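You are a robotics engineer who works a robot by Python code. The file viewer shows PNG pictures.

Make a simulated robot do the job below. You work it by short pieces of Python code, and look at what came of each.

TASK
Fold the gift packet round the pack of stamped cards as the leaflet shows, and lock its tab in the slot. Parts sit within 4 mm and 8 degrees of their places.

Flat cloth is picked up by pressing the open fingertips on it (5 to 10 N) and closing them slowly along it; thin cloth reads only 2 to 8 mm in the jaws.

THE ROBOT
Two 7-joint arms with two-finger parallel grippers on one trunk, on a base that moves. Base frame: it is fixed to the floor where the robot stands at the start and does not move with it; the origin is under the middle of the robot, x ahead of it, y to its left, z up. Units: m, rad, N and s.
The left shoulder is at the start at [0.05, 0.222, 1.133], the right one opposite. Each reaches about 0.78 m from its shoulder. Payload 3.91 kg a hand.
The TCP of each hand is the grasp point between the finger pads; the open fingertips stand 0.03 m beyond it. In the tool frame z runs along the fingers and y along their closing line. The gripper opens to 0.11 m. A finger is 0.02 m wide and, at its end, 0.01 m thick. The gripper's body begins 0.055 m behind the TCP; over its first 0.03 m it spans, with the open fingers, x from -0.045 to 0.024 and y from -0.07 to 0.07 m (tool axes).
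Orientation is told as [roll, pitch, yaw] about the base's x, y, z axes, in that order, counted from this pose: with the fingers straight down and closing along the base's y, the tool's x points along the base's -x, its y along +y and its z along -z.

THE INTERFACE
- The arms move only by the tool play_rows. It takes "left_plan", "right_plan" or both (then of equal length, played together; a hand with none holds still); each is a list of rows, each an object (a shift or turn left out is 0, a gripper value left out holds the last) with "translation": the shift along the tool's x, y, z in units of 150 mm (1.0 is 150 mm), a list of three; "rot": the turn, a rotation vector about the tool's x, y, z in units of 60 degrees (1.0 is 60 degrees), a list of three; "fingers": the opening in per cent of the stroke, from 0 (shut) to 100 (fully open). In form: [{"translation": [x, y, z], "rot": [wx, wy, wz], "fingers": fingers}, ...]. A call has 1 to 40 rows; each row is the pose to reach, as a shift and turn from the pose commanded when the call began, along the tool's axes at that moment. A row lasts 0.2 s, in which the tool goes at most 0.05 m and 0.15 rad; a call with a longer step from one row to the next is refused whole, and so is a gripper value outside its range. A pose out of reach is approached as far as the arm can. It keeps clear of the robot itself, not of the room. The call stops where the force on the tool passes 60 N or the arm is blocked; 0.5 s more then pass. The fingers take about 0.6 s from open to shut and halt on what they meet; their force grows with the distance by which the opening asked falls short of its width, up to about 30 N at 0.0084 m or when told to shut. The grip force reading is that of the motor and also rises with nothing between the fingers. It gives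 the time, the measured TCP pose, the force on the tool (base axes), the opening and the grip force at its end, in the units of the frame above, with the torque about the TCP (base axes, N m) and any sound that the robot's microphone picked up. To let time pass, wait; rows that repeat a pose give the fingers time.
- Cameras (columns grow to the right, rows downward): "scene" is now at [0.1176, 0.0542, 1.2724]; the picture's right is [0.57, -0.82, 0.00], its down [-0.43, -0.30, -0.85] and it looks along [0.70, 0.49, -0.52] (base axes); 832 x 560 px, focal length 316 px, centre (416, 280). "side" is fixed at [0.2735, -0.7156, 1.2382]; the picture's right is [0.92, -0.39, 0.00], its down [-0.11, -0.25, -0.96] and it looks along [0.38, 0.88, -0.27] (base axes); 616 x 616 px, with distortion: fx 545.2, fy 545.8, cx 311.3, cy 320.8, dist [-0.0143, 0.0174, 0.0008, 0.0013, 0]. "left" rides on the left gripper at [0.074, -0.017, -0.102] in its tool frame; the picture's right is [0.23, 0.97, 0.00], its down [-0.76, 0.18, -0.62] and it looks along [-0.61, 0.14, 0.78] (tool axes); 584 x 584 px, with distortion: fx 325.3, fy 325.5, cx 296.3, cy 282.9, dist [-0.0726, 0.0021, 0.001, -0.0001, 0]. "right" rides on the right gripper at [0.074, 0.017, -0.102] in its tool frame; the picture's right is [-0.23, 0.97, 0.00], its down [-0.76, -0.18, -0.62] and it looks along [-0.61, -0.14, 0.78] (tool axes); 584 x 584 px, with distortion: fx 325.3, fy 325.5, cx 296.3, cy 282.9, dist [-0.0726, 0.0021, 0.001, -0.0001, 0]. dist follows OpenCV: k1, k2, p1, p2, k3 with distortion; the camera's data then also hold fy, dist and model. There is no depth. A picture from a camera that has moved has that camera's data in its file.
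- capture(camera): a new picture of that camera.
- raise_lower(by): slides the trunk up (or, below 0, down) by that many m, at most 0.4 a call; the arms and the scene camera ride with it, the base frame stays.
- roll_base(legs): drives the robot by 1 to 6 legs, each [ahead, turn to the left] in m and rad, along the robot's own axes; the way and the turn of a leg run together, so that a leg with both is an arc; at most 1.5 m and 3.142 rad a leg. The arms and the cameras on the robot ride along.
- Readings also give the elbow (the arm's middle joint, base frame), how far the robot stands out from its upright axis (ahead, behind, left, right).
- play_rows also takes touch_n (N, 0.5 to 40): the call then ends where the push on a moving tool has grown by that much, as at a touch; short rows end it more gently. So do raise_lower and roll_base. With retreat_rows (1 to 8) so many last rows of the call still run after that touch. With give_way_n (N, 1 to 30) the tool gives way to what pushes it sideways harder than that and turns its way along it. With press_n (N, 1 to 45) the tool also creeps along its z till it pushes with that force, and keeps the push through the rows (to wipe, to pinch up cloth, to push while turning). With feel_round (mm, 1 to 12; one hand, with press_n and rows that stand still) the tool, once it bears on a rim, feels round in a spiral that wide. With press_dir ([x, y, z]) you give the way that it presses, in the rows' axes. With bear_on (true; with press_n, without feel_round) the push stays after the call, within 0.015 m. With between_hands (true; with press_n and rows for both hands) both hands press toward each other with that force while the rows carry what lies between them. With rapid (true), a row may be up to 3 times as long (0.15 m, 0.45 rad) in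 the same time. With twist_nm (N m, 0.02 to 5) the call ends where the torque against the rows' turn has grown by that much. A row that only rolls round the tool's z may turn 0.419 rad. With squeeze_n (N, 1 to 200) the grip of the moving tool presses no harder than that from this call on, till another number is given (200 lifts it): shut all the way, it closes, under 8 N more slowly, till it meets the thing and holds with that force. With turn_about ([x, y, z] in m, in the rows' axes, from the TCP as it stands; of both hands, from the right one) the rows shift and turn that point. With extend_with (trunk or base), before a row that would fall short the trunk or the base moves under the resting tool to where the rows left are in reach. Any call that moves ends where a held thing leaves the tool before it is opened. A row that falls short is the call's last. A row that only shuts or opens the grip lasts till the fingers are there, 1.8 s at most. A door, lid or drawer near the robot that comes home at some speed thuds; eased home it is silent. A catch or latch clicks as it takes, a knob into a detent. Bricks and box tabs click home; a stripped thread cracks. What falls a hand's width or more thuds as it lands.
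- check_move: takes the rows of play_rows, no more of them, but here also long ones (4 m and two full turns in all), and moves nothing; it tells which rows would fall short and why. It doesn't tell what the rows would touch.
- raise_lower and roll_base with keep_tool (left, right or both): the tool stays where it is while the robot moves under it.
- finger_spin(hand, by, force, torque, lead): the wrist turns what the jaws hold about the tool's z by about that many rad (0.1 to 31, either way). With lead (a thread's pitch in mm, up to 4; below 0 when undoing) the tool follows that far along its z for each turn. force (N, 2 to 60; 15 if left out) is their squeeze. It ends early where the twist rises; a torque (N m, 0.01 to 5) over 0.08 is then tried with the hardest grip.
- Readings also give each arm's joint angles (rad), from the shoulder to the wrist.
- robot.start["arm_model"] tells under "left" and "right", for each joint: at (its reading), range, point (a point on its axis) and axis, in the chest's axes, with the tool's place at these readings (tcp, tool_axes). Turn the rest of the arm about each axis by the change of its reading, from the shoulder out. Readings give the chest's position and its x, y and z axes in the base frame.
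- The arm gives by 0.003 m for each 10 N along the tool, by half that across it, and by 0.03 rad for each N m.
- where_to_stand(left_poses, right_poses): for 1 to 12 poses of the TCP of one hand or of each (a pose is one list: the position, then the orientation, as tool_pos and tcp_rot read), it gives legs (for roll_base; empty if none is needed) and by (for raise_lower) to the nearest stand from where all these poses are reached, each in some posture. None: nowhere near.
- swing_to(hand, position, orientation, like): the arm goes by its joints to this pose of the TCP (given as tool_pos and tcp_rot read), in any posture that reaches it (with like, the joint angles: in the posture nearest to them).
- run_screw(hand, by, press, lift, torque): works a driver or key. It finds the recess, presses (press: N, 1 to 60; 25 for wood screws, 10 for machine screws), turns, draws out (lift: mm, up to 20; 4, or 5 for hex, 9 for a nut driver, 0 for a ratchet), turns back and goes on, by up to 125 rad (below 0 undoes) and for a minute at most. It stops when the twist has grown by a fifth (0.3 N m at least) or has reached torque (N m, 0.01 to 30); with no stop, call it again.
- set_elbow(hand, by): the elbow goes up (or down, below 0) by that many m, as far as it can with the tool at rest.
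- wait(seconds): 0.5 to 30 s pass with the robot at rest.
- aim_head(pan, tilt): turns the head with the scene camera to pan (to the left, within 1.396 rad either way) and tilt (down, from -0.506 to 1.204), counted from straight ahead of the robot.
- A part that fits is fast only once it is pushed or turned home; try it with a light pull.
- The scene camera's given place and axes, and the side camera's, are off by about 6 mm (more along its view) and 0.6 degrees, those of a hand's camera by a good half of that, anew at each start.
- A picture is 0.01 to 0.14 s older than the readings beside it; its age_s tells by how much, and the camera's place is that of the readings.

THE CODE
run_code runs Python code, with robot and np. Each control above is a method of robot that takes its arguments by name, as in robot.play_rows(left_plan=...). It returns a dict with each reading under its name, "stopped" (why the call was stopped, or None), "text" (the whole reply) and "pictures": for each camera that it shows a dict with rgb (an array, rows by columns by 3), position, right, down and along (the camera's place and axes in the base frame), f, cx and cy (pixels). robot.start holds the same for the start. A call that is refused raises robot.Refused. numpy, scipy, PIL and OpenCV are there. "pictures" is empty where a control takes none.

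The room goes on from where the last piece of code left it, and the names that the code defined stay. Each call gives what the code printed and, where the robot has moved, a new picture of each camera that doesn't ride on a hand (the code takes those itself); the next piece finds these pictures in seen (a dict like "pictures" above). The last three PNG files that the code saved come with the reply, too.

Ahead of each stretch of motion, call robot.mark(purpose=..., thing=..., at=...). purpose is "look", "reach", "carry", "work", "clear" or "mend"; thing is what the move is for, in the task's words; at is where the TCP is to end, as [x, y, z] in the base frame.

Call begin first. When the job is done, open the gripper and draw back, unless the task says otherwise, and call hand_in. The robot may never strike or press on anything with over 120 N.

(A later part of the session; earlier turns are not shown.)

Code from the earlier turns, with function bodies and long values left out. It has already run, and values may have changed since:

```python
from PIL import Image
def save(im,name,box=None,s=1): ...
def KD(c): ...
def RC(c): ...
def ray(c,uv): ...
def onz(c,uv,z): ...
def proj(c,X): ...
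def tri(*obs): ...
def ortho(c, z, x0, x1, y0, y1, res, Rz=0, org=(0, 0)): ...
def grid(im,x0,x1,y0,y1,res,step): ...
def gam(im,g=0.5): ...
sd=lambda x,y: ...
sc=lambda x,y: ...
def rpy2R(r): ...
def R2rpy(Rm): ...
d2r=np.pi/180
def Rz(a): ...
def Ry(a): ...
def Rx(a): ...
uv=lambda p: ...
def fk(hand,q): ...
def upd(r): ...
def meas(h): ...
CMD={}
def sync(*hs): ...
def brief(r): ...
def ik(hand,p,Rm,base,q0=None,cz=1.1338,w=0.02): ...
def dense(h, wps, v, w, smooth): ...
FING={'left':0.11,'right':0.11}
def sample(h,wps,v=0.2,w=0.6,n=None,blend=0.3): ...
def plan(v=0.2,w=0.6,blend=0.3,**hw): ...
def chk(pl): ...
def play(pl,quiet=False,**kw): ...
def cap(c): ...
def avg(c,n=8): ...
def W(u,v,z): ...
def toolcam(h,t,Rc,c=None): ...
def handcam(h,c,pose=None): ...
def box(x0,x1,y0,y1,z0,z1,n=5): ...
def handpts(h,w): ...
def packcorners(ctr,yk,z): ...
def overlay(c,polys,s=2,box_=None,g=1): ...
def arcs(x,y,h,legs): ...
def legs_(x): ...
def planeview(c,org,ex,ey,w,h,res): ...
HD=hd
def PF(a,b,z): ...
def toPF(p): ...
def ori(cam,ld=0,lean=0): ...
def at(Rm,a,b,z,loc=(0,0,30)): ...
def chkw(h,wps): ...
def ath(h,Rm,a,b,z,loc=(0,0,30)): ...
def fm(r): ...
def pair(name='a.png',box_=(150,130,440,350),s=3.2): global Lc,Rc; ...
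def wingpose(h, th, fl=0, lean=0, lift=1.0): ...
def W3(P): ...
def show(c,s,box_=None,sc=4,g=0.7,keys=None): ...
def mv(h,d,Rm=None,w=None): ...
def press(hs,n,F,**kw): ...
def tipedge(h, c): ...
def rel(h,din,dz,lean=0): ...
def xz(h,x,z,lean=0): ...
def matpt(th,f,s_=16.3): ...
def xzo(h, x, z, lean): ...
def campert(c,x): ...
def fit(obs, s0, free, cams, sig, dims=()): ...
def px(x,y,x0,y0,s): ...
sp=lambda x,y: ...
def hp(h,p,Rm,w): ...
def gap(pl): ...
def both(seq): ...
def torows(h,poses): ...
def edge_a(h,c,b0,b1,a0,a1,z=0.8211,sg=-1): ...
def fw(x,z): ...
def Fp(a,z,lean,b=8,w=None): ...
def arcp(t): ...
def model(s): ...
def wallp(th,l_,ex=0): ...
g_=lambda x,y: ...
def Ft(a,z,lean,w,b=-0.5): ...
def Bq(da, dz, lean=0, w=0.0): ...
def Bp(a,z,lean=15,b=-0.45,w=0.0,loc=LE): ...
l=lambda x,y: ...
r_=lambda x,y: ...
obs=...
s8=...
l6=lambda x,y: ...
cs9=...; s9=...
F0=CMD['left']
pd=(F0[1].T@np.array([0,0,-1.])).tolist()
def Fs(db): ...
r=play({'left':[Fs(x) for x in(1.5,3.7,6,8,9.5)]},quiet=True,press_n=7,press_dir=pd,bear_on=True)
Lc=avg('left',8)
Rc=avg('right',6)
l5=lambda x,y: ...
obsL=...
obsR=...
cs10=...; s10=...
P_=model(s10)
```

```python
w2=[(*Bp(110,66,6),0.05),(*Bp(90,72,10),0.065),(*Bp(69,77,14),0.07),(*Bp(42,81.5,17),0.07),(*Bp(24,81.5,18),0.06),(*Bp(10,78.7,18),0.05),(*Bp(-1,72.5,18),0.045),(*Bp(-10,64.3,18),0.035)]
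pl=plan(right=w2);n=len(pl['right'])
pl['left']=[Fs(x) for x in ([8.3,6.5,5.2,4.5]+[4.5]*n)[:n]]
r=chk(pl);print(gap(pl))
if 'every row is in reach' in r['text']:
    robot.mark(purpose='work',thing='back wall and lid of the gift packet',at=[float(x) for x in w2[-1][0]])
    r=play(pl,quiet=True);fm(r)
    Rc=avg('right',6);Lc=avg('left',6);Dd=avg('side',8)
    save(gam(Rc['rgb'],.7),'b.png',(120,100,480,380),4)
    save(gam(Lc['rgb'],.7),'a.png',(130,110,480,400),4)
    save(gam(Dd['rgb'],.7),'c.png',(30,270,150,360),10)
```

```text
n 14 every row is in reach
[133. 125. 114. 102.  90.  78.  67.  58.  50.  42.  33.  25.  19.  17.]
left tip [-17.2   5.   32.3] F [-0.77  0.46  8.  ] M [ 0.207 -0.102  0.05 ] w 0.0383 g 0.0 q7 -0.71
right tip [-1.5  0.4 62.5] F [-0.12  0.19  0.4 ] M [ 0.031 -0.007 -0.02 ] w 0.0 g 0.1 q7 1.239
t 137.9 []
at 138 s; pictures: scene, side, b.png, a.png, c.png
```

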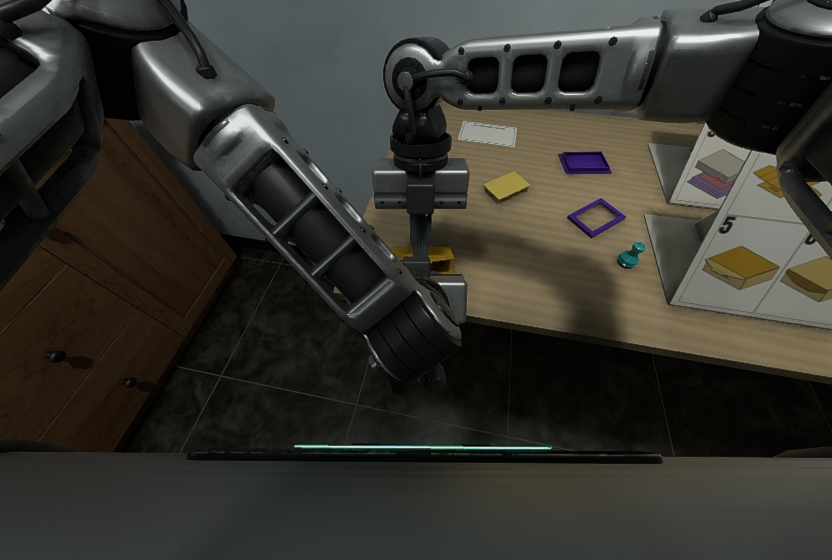

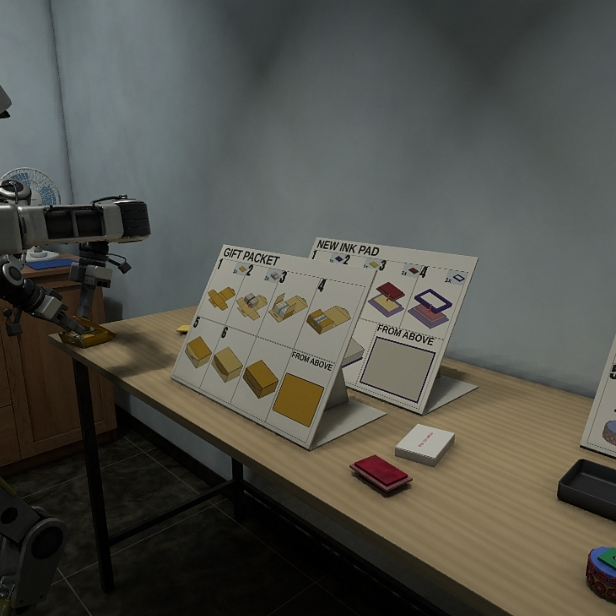

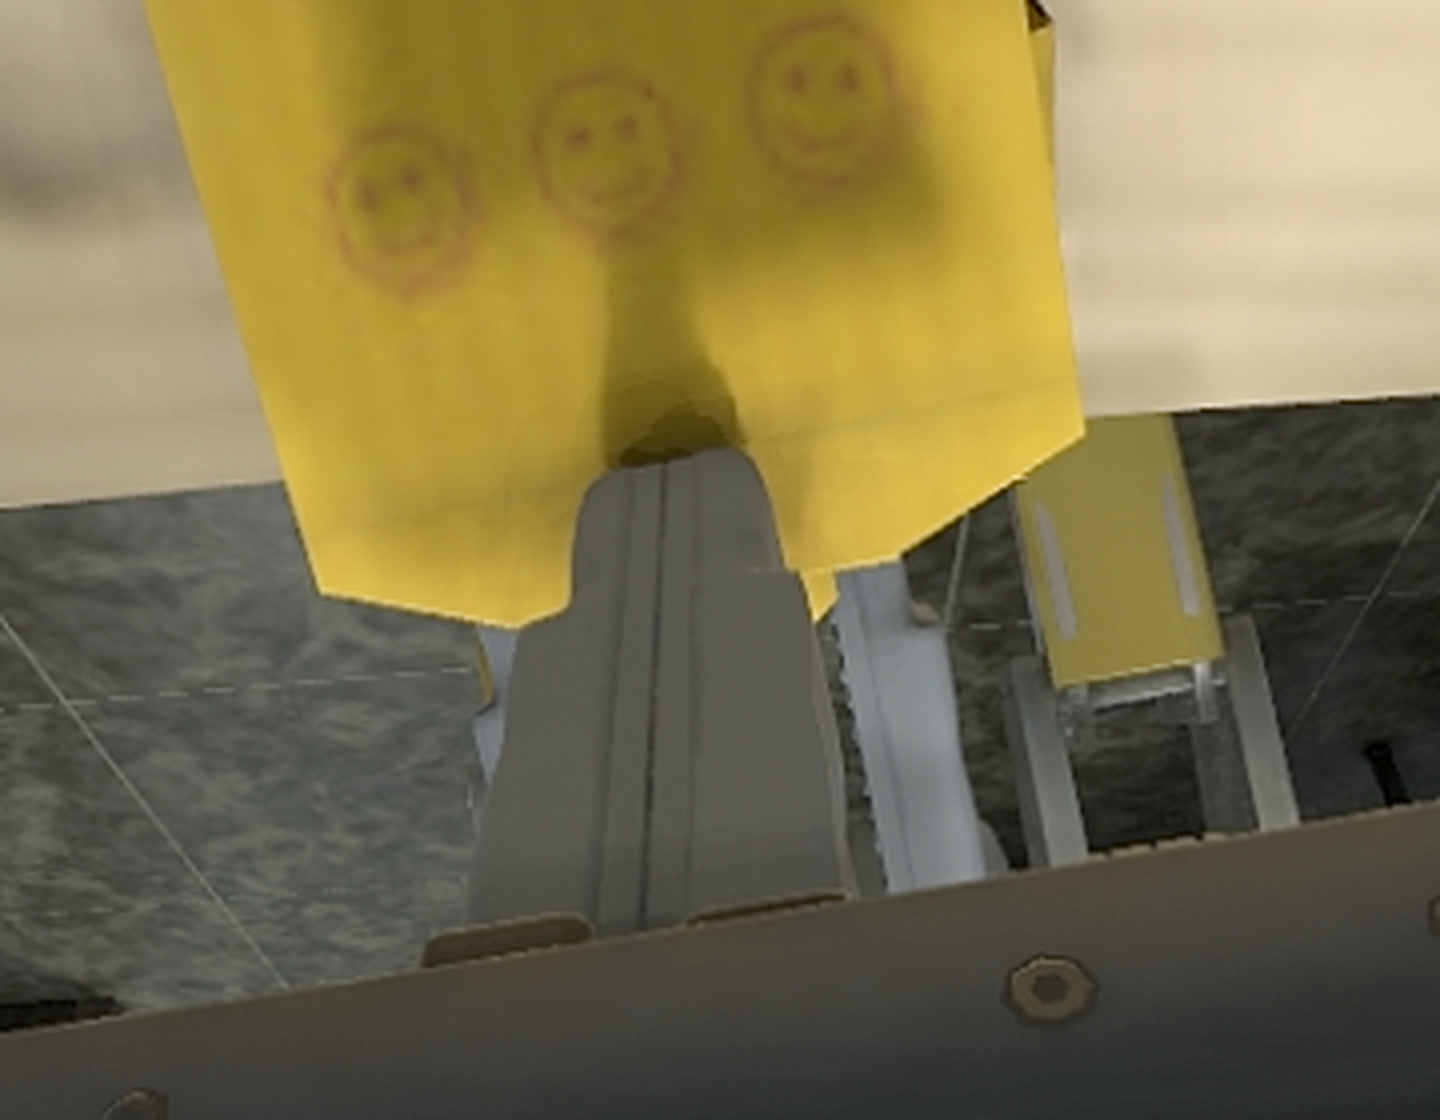

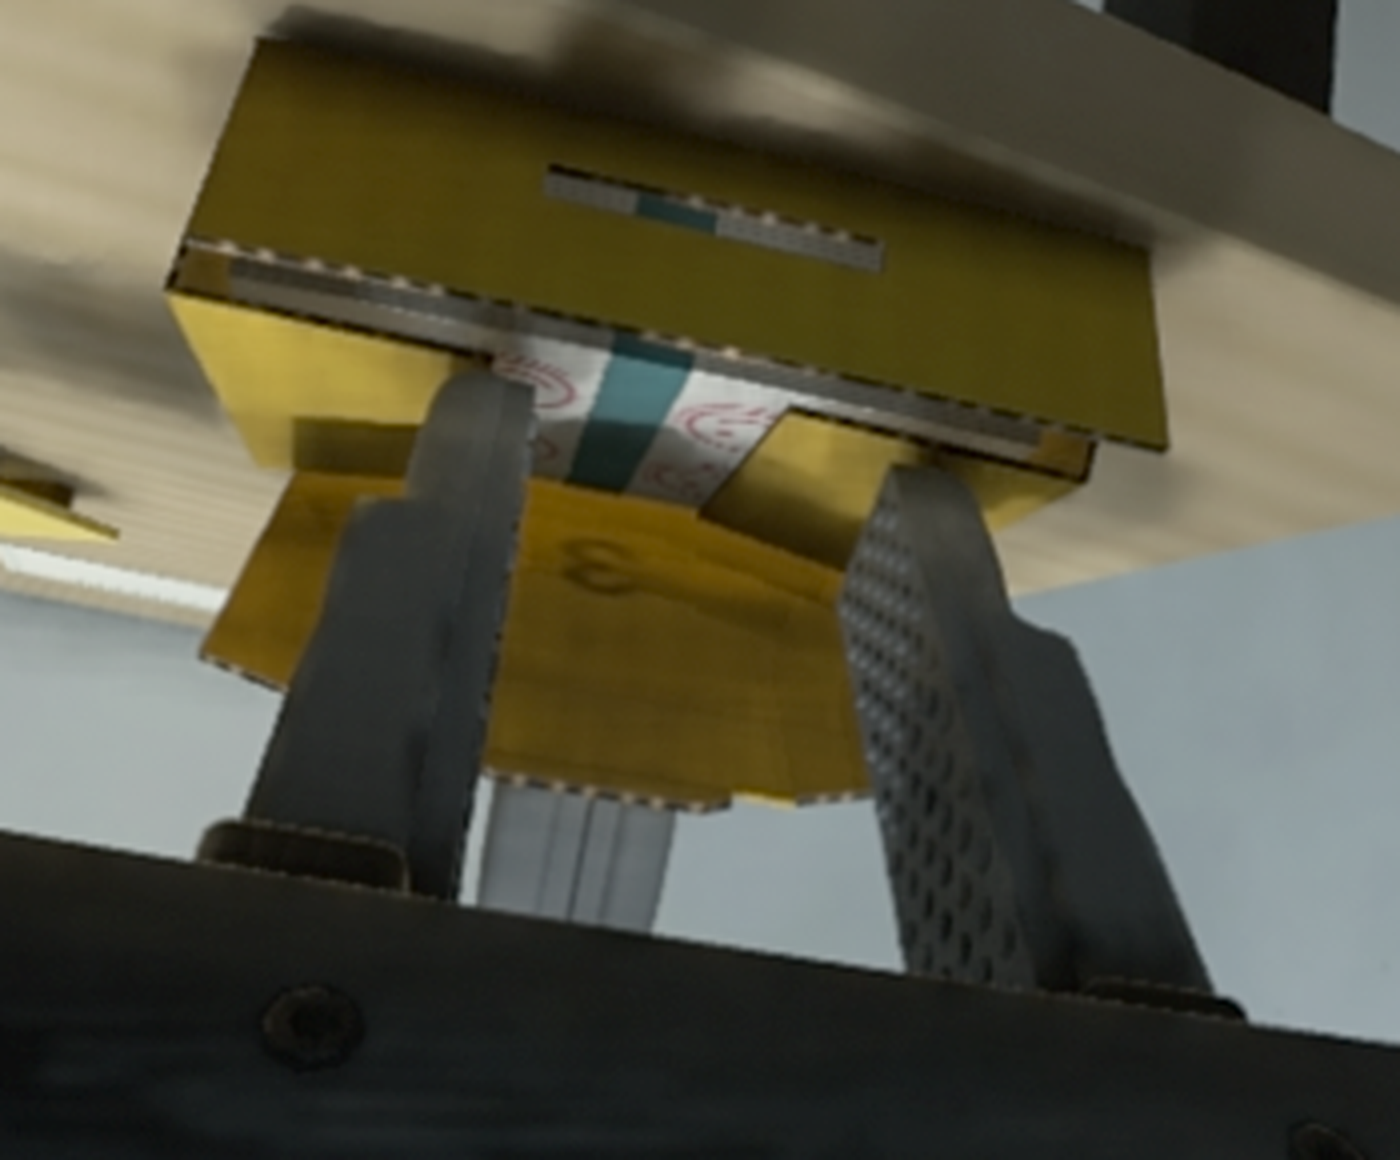

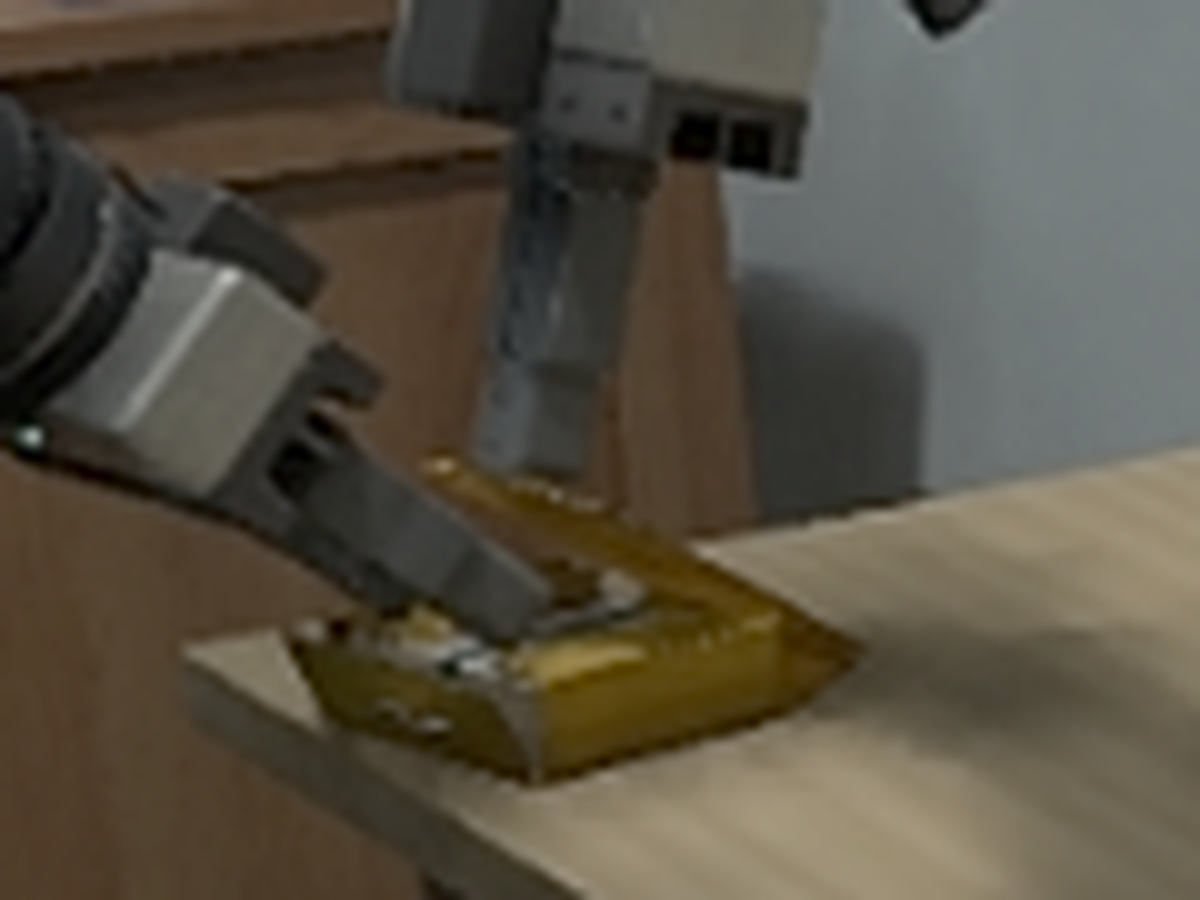

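```python
l=lambda x,y:px(x,y,130,110,4);r_=lambda x,y:px(x,y,120,100,4);d_=lambda x,y:px(x,y,30,270,10)
obs=[('L','front',0,l(258,39)),('L','front',2,l(1168,449)),('L','front',3,l(1150,249)),('L','wR',1,l(167,288)),('L','wL',1,l(1086,479)),('L','fR',1,l(492,358)),('L','fL',1,l(790,407)),('L','fL',2,l(699,517)),('L','wR',2,l(256,464)),
('L','pack',0,l(230,280)),('L','pack',3,l(1036,448)),('L','slot',0,l(550,166)),('L','slot',3,l(884,240)),('L','lip',1,l(200,656)),('L','lip',3,l(797,803)),('L','tab',4,l(733,803)),('L','tab',3,l(700,810)),
('R','lip',1,r_(1085,434)),('R','lip',2,r_(902,555)),('R','lip',4,r_(320,594)),('R','lip',3,r_(521,628)),('R','lip',0,r_(1079,376)),('R','tab',1,r_(836,597)),
('D','wR',0,d_(537,783)),('D','front',2,d_(283,632)),('D','wR',3,d_(783,712)),('D','lid',0,d_(866,650))]
s0=dict(s10);s0.update(back=35,lid=110,lip=5,tab=5)
s11,cs11=fit(obs,s0,['wL','wR','fL','fR','front','back','lid','lip','tab','a','b','rot','pa','pb'],dict(L=handcam('left',Lc),R=handcam('right',Rc),D=Dd),dict(L=(1.5,8),R=(1.,5),D=(6,10)))
P_=model(s11);print({k:P_[k][[0,1,2]].round(1).tolist() for k in('fR','fL','lid','lip','tab')})
Image.fromarray(show(cs11['L'],s11,(130,110,480,400),4)).save('a.png')
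Image.fromarray(show(cs11['D'],s11,(30,270,150,360),10)).save('b.png')
```

```text
{'wL': np.float64(98.4), 'wR': np.float64(81.7), 'fL': np.float64(87.8), 'fR': np.float64(102.1), 'front': np.float64(73.4), 'a': np.float64(-1.5), 'b': np.float64(-0.6), 'rot': np.float64(-0.6), 'pa': np.float64(2.5), 'pb': np.float64(-3.2), 'prot': np.float64(0.2), 'pz': np.float64(22.4), 'back': np.float64(25.8), 'lid': np.float64(116.8), 'lip': np.float64(2.0), 'tab': np.float64(10.5)} {} rms px 1.08 {'L': array([-0.7, -1.2,  0.7, 11.4,  8.4,  0.3]), 'R': array([ 0.3,  0.5,  1.9, -5.7,  1.1, -2.2]), 'D': array([ 0.7,  1.8,  0.1,  6.1,  2.9, -2.2])}
{'fR': [[-34.3, -51.5, 27.5], [-27.0, -20.6, 25.5], [23.6, -21.1, 25.5]], 'fL': [[-33.4, 43.1, 27.5], [-26.7, 12.2, 24.2], [23.9, 11.7, 24.2]], 'lid': [[57.6, -49.2, 13.1], [2.9, -48.6, 54.9], [3.9, 47.4, 54.9]], 'lip': [[2.9, -48.6, 54.9], [-2.4, -48.6, 58.6], [-11.1, -22.5, 65.0]], 'tab': [[-11.0, -16.0, 65.0], [-14.2, -16.0, 66.5], [-17.1, -11.9, 67.8]]}
at 138 s; pictures: a.png, b.png
```

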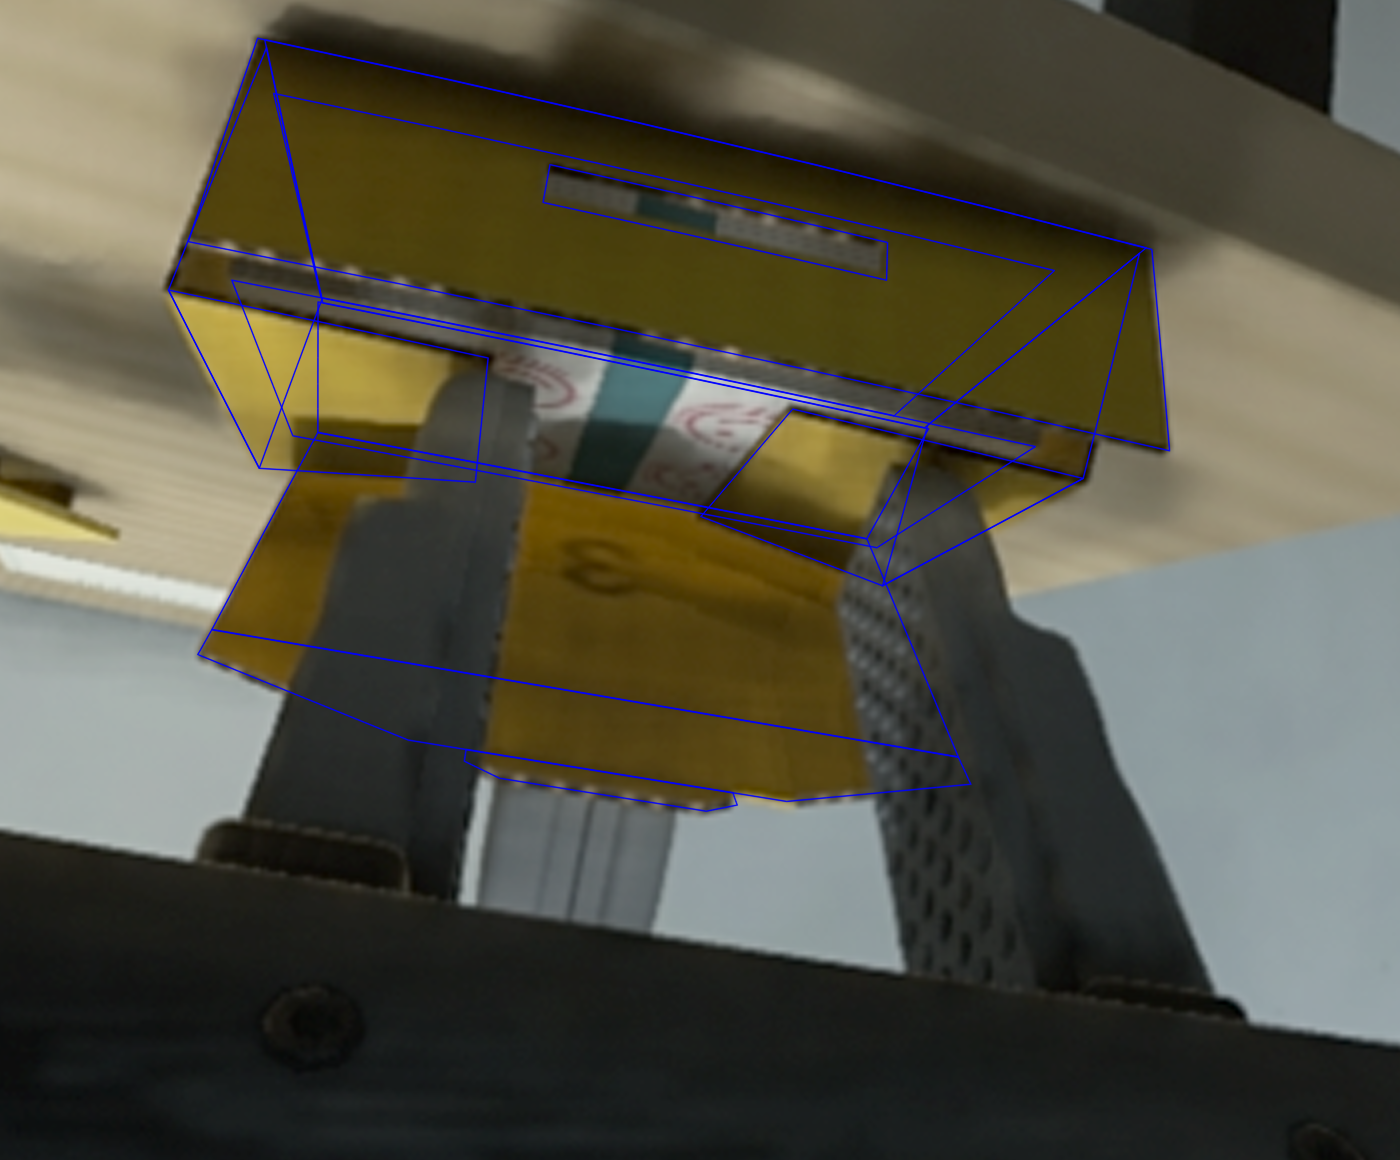

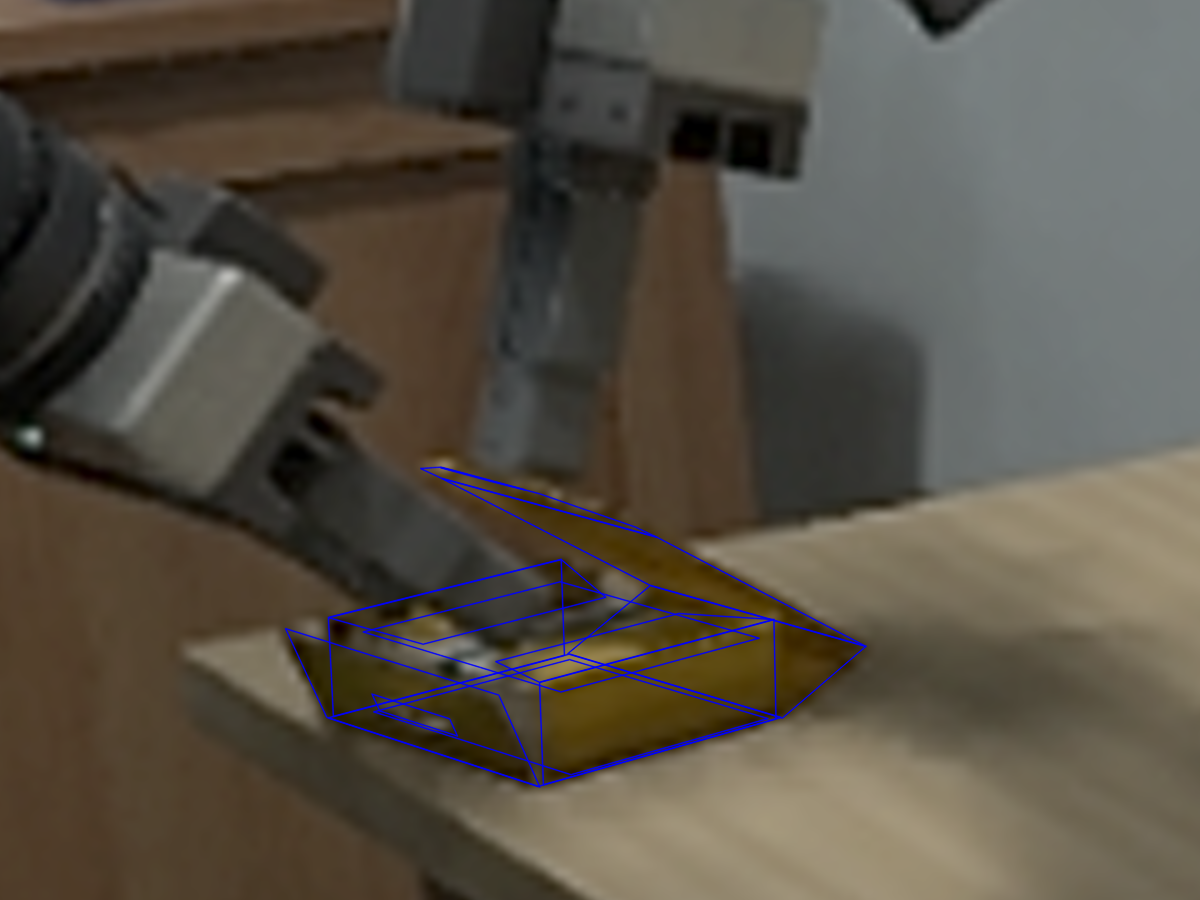

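```python
w3=[(*Bp(10,74,17),0.07),(*Bp(35,83,15),0.09),(*Bp(60,85,13),0.09),(*Bp(73,74,12),0.09),(*Bp(72,40,10),0.11),(*Bp(67,14,8),0.09),(*Bp(65,8,8),0.04)]
pl=plan(right=w3);r=chk(pl);print(gap(pl))
if 'every row is in reach' in r['text']:
    robot.mark(purpose='mend',thing='back wall of the gift packet',at=[float(x) for x in w3[-1][0]])
    r=play(pl,quiet=True);fm(r)
    Rc=avg('right',6);Lc=avg('left',6);Dd=avg('side',8)
    save(gam(Rc['rgb'],.7),'b.png',(120,100,480,380),4)
    save(gam(Lc['rgb'],.7),'a.png',(130,110,480,400),4)
    save(gam(Dd['rgb'],.7),'c.png',(30,270,150,360),10)
```

```text
n 11 every row is in reach
[21. 33. 47. 62. 76. 84. 83. 80. 79. 77. 77.]
left tip [-17.1   4.8  32.3] F [ 0.31 -0.65  7.5 ] M [ 0.18 -0.05 -0.01] w 0.0382 g 0.0 q7 -0.71
right tip [75.   0.7  7.6] F [ 0.17 -0.1   0.4 ] M [0.005 0.009 0.05 ] w 0.0 g 0.1 q7 1.094
t 140.4 []
at 140 s; pictures: scene, side, b.png, a.png, c.png
```

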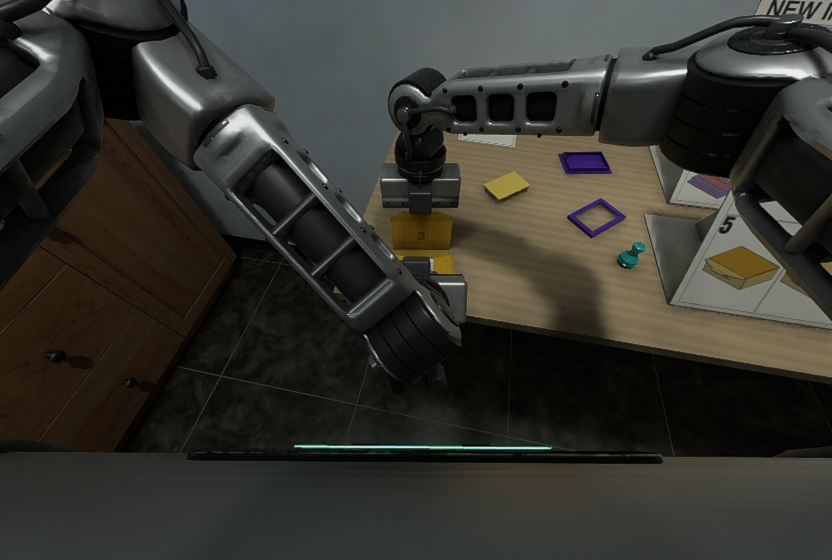

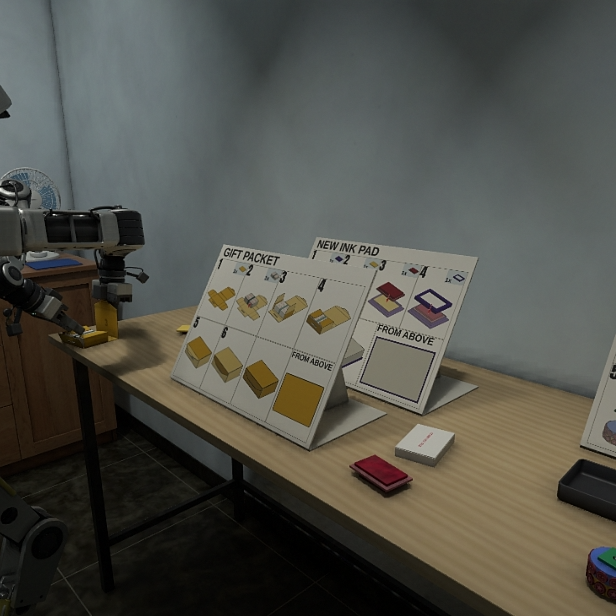

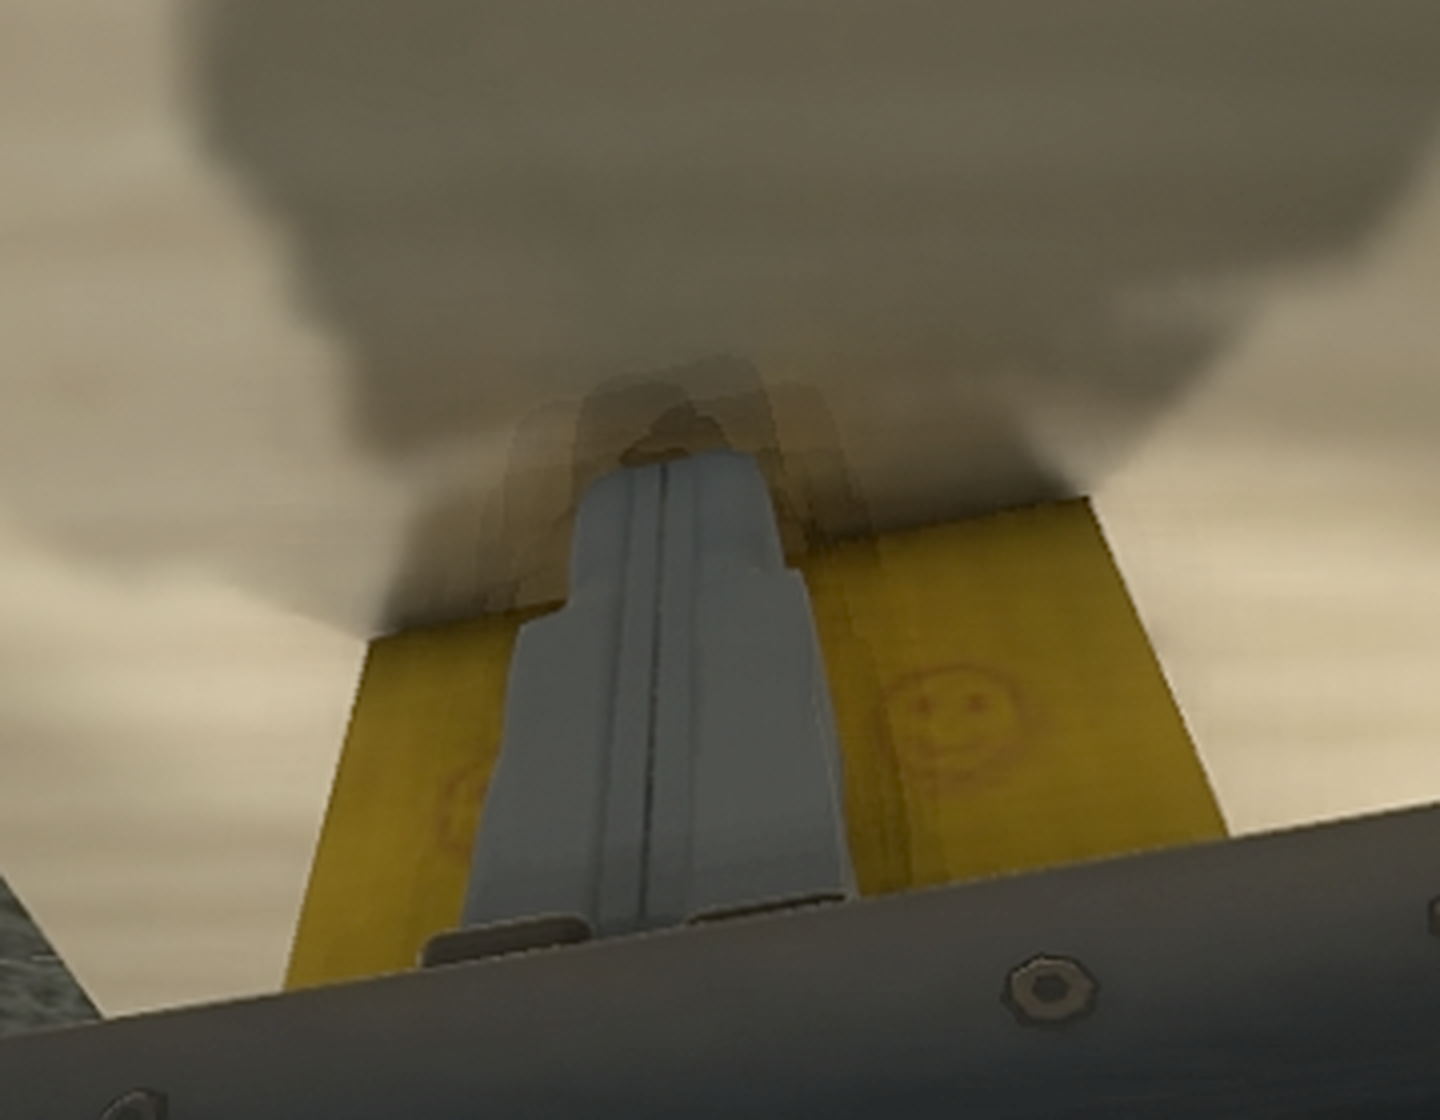

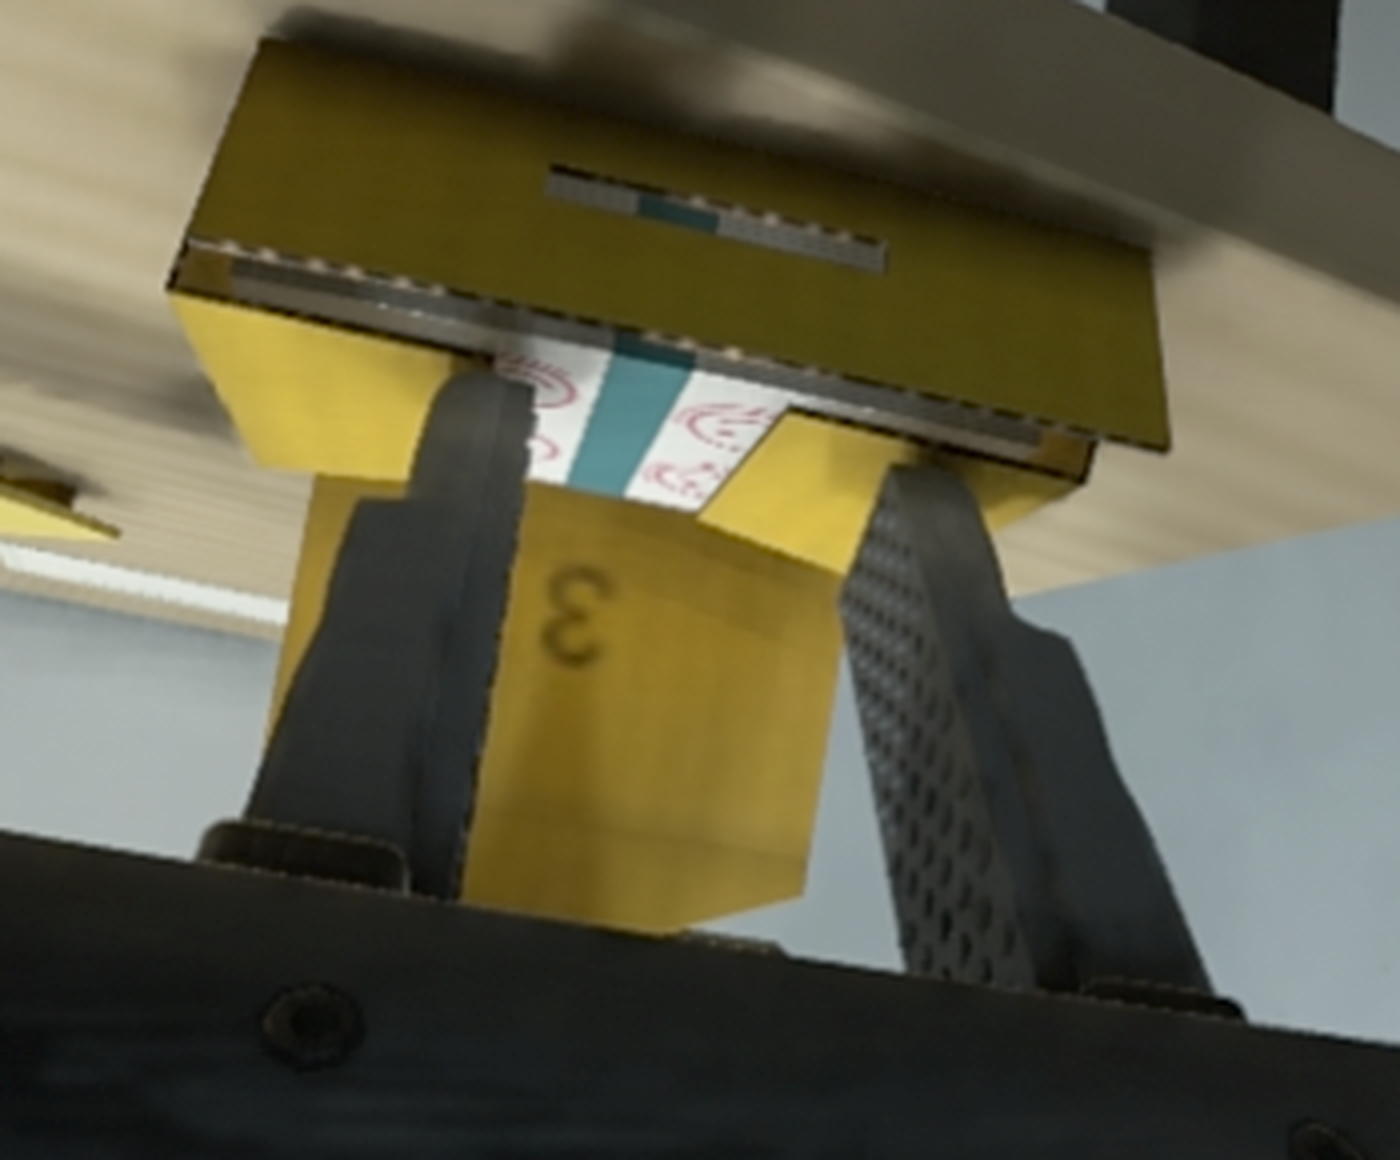

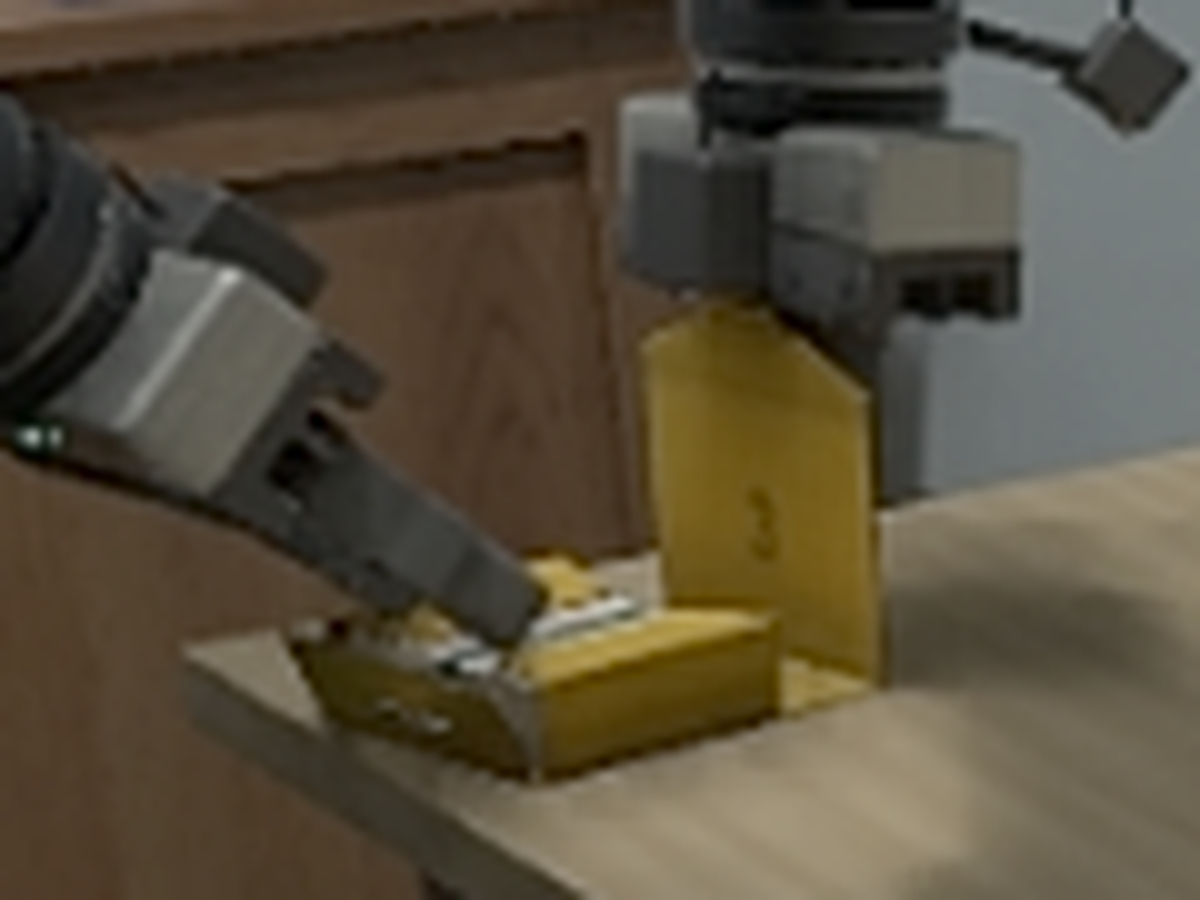

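```python
obs=[o for o in obs if o[0]=='L' and o[1] not in('lip','tab')]+[('L','lip',4,l(803,894)),('L','lip',5,l(808,866)),('R','lid',0,r_(1087,497)),('R','lid',3,r_(370,641))]
s0=dict(s11);s0.update(back=2,lid=88,lip=2,tab=10)
s12,cs12=fit(obs,s0,['wL','wR','fL','fR','front','back','lid','a','b','rot','pa','pb'],dict(L=handcam('left',Lc),R=handcam('right',Rc)),dict(L=(1.5,8),R=(1.,5)))
c=handcam('right',Rc)
for z_ in(0.6,2,4): print(z_,[toPF(onz(c,r_(*u),0.82+z_/1000)).round(1).tolist() for u in((1087,497),(370,641))])
# lid angle at which it rests on the left fingers, for each back wall angle
u=lambda t:np.array([np.cos(t*d2r),np.sin(t*d2r)]);H0=np.array([32.3,0.6])
LEF=np.array([-10.2,38.8])
def abs_lim(tb):
    Hh=H0+28.7*u(tb)
    for ab in np.arange(100,181,0.25):
        pts=[Hh+x*u(ab)+0.55*u(ab+90) for x in np.arange(1,86.4,0.5)]+[Hh+86.3*u(ab)+6.7*u(ab+10)]
        if any(p[0]<LEF[0] and p.sum()<LEF.sum() for p in pts) or any(p[0]<30.9 and p[1]<28.3 for p in pts): return ab
for tb in range(30,95,10): print(tb,abs_lim(tb),abs_lim(tb)-tb)
```

```text
{'wL': np.float64(98.2), 'wR': np.float64(82.1), 'fL': np.float64(88.2), 'fR': np.float64(101.7), 'front': np.float64(73.2), 'a': np.float64(-1.6), 'b': np.float64(0.1), 'rot': np.float64(-0.3), 'pa': np.float64(2.6), 'pb': np.float64(-3.1), 'prot': np.float64(0.2), 'pz': np.float64(22.4), 'back': np.float64(1.7), 'lid': np.float64(84.1), 'lip': 2, 'tab': 10} {} rms px 0.52 {'L': array([-0.5, -1. ,  1. ,  8. , 10. ,  5.6]), 'R': array([ 0.2,  0.5,  3.1, -2.4,  6.5, -4.4])}
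0.6 [[63.6, -48.3, 0.6], [63.6, 44.9, 0.6]]
2 [[64.7, -47.9, 2.0], [64.7, 44.2, 2.0]]
4 [[66.3, -47.5, 4.0], [66.3, 43.1, 4.0]]
30 152.25 122.25
40 154.25 114.25
50 154.25 104.25
60 153.75 93.75
70 152.75 82.75
80 151.0 71.0
90 149.0 59.0
at 140 s; pictures: none, as the robot has not moved
```

```python
HB=np.array([34.0,-0.1])
def Cp(tb,ab,l_,pen): return HB+28.7*u(tb)+l_*u(ab)+(0.55-pen)*u(ab-90)
K=[(2,101,7.3,.6),(8,116,7.3,1.0),(20,130,7.8,1.1),(35,145,8.5,1.1),(48,154,9.5,1.3),(60,153.7,10.5,1.6),(72,152.5,12,1.7),(82,150.7,13.5,1.7),(91,149,16,1.7)]
pts=[Cp(*k) for k in K];print(np.round(pts,1))
w4=[(*Bp(p[0],p[1],8),v_) for p,v_ in zip(pts,(.012,.012,.018,.022,.022,.022,.022,.022,.02))]
pl=plan(right=w4);r=chk(pl);print(gap(pl))
if 'every row is in reach' in r['text']:
    robot.mark(purpose='work',thing='back wall of the gift packet',at=[float(x) for x in w4[-1][0]])
    r=play(pl,quiet=True);fm(r)
    Rc=avg('right',6);Lc=avg('left',6);Dd=avg('side',8)
    save(gam(Rc['rgb'],.7),'b.png',(120,100,480,380),4)
    save(gam(Lc['rgb'],.7),'a.png',(130,110,480,400),4)
    save(gam(Dd['rgb'],.7),'c.png',(30,270,150,360),10)
```

```text
[[61.2  8.1]
 [58.8 10.3]
 [55.5 15.3]
 [50.2 20.8]
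 [44.3 24.7]
 [38.5 28.5]
 [31.7 31.7]
 [25.7 33.9]
 [19.2 35.9]]
n 16 every row is in reach
[76. 74. 72. 70. 68. 65. 61. 57. 53. 50. 46. 41. 37. 33. 29. 28.]
left tip [-16.9   4.7  32.3] F [-0.33 -0.15  7.3 ] M [ 0.185 -0.1   -0.03 ] w 0.0382 g 0.1 q7 -0.71
right tip [27.8  2.  35.4] F [ 2.33 -0.    1.6 ] M [ 0.029 -0.029  0.01 ] w 0.0 g 0.1 q7 1.276
t 143.9 []
at 144 s; pictures: scene, side, b.png, a.png, c.png
```

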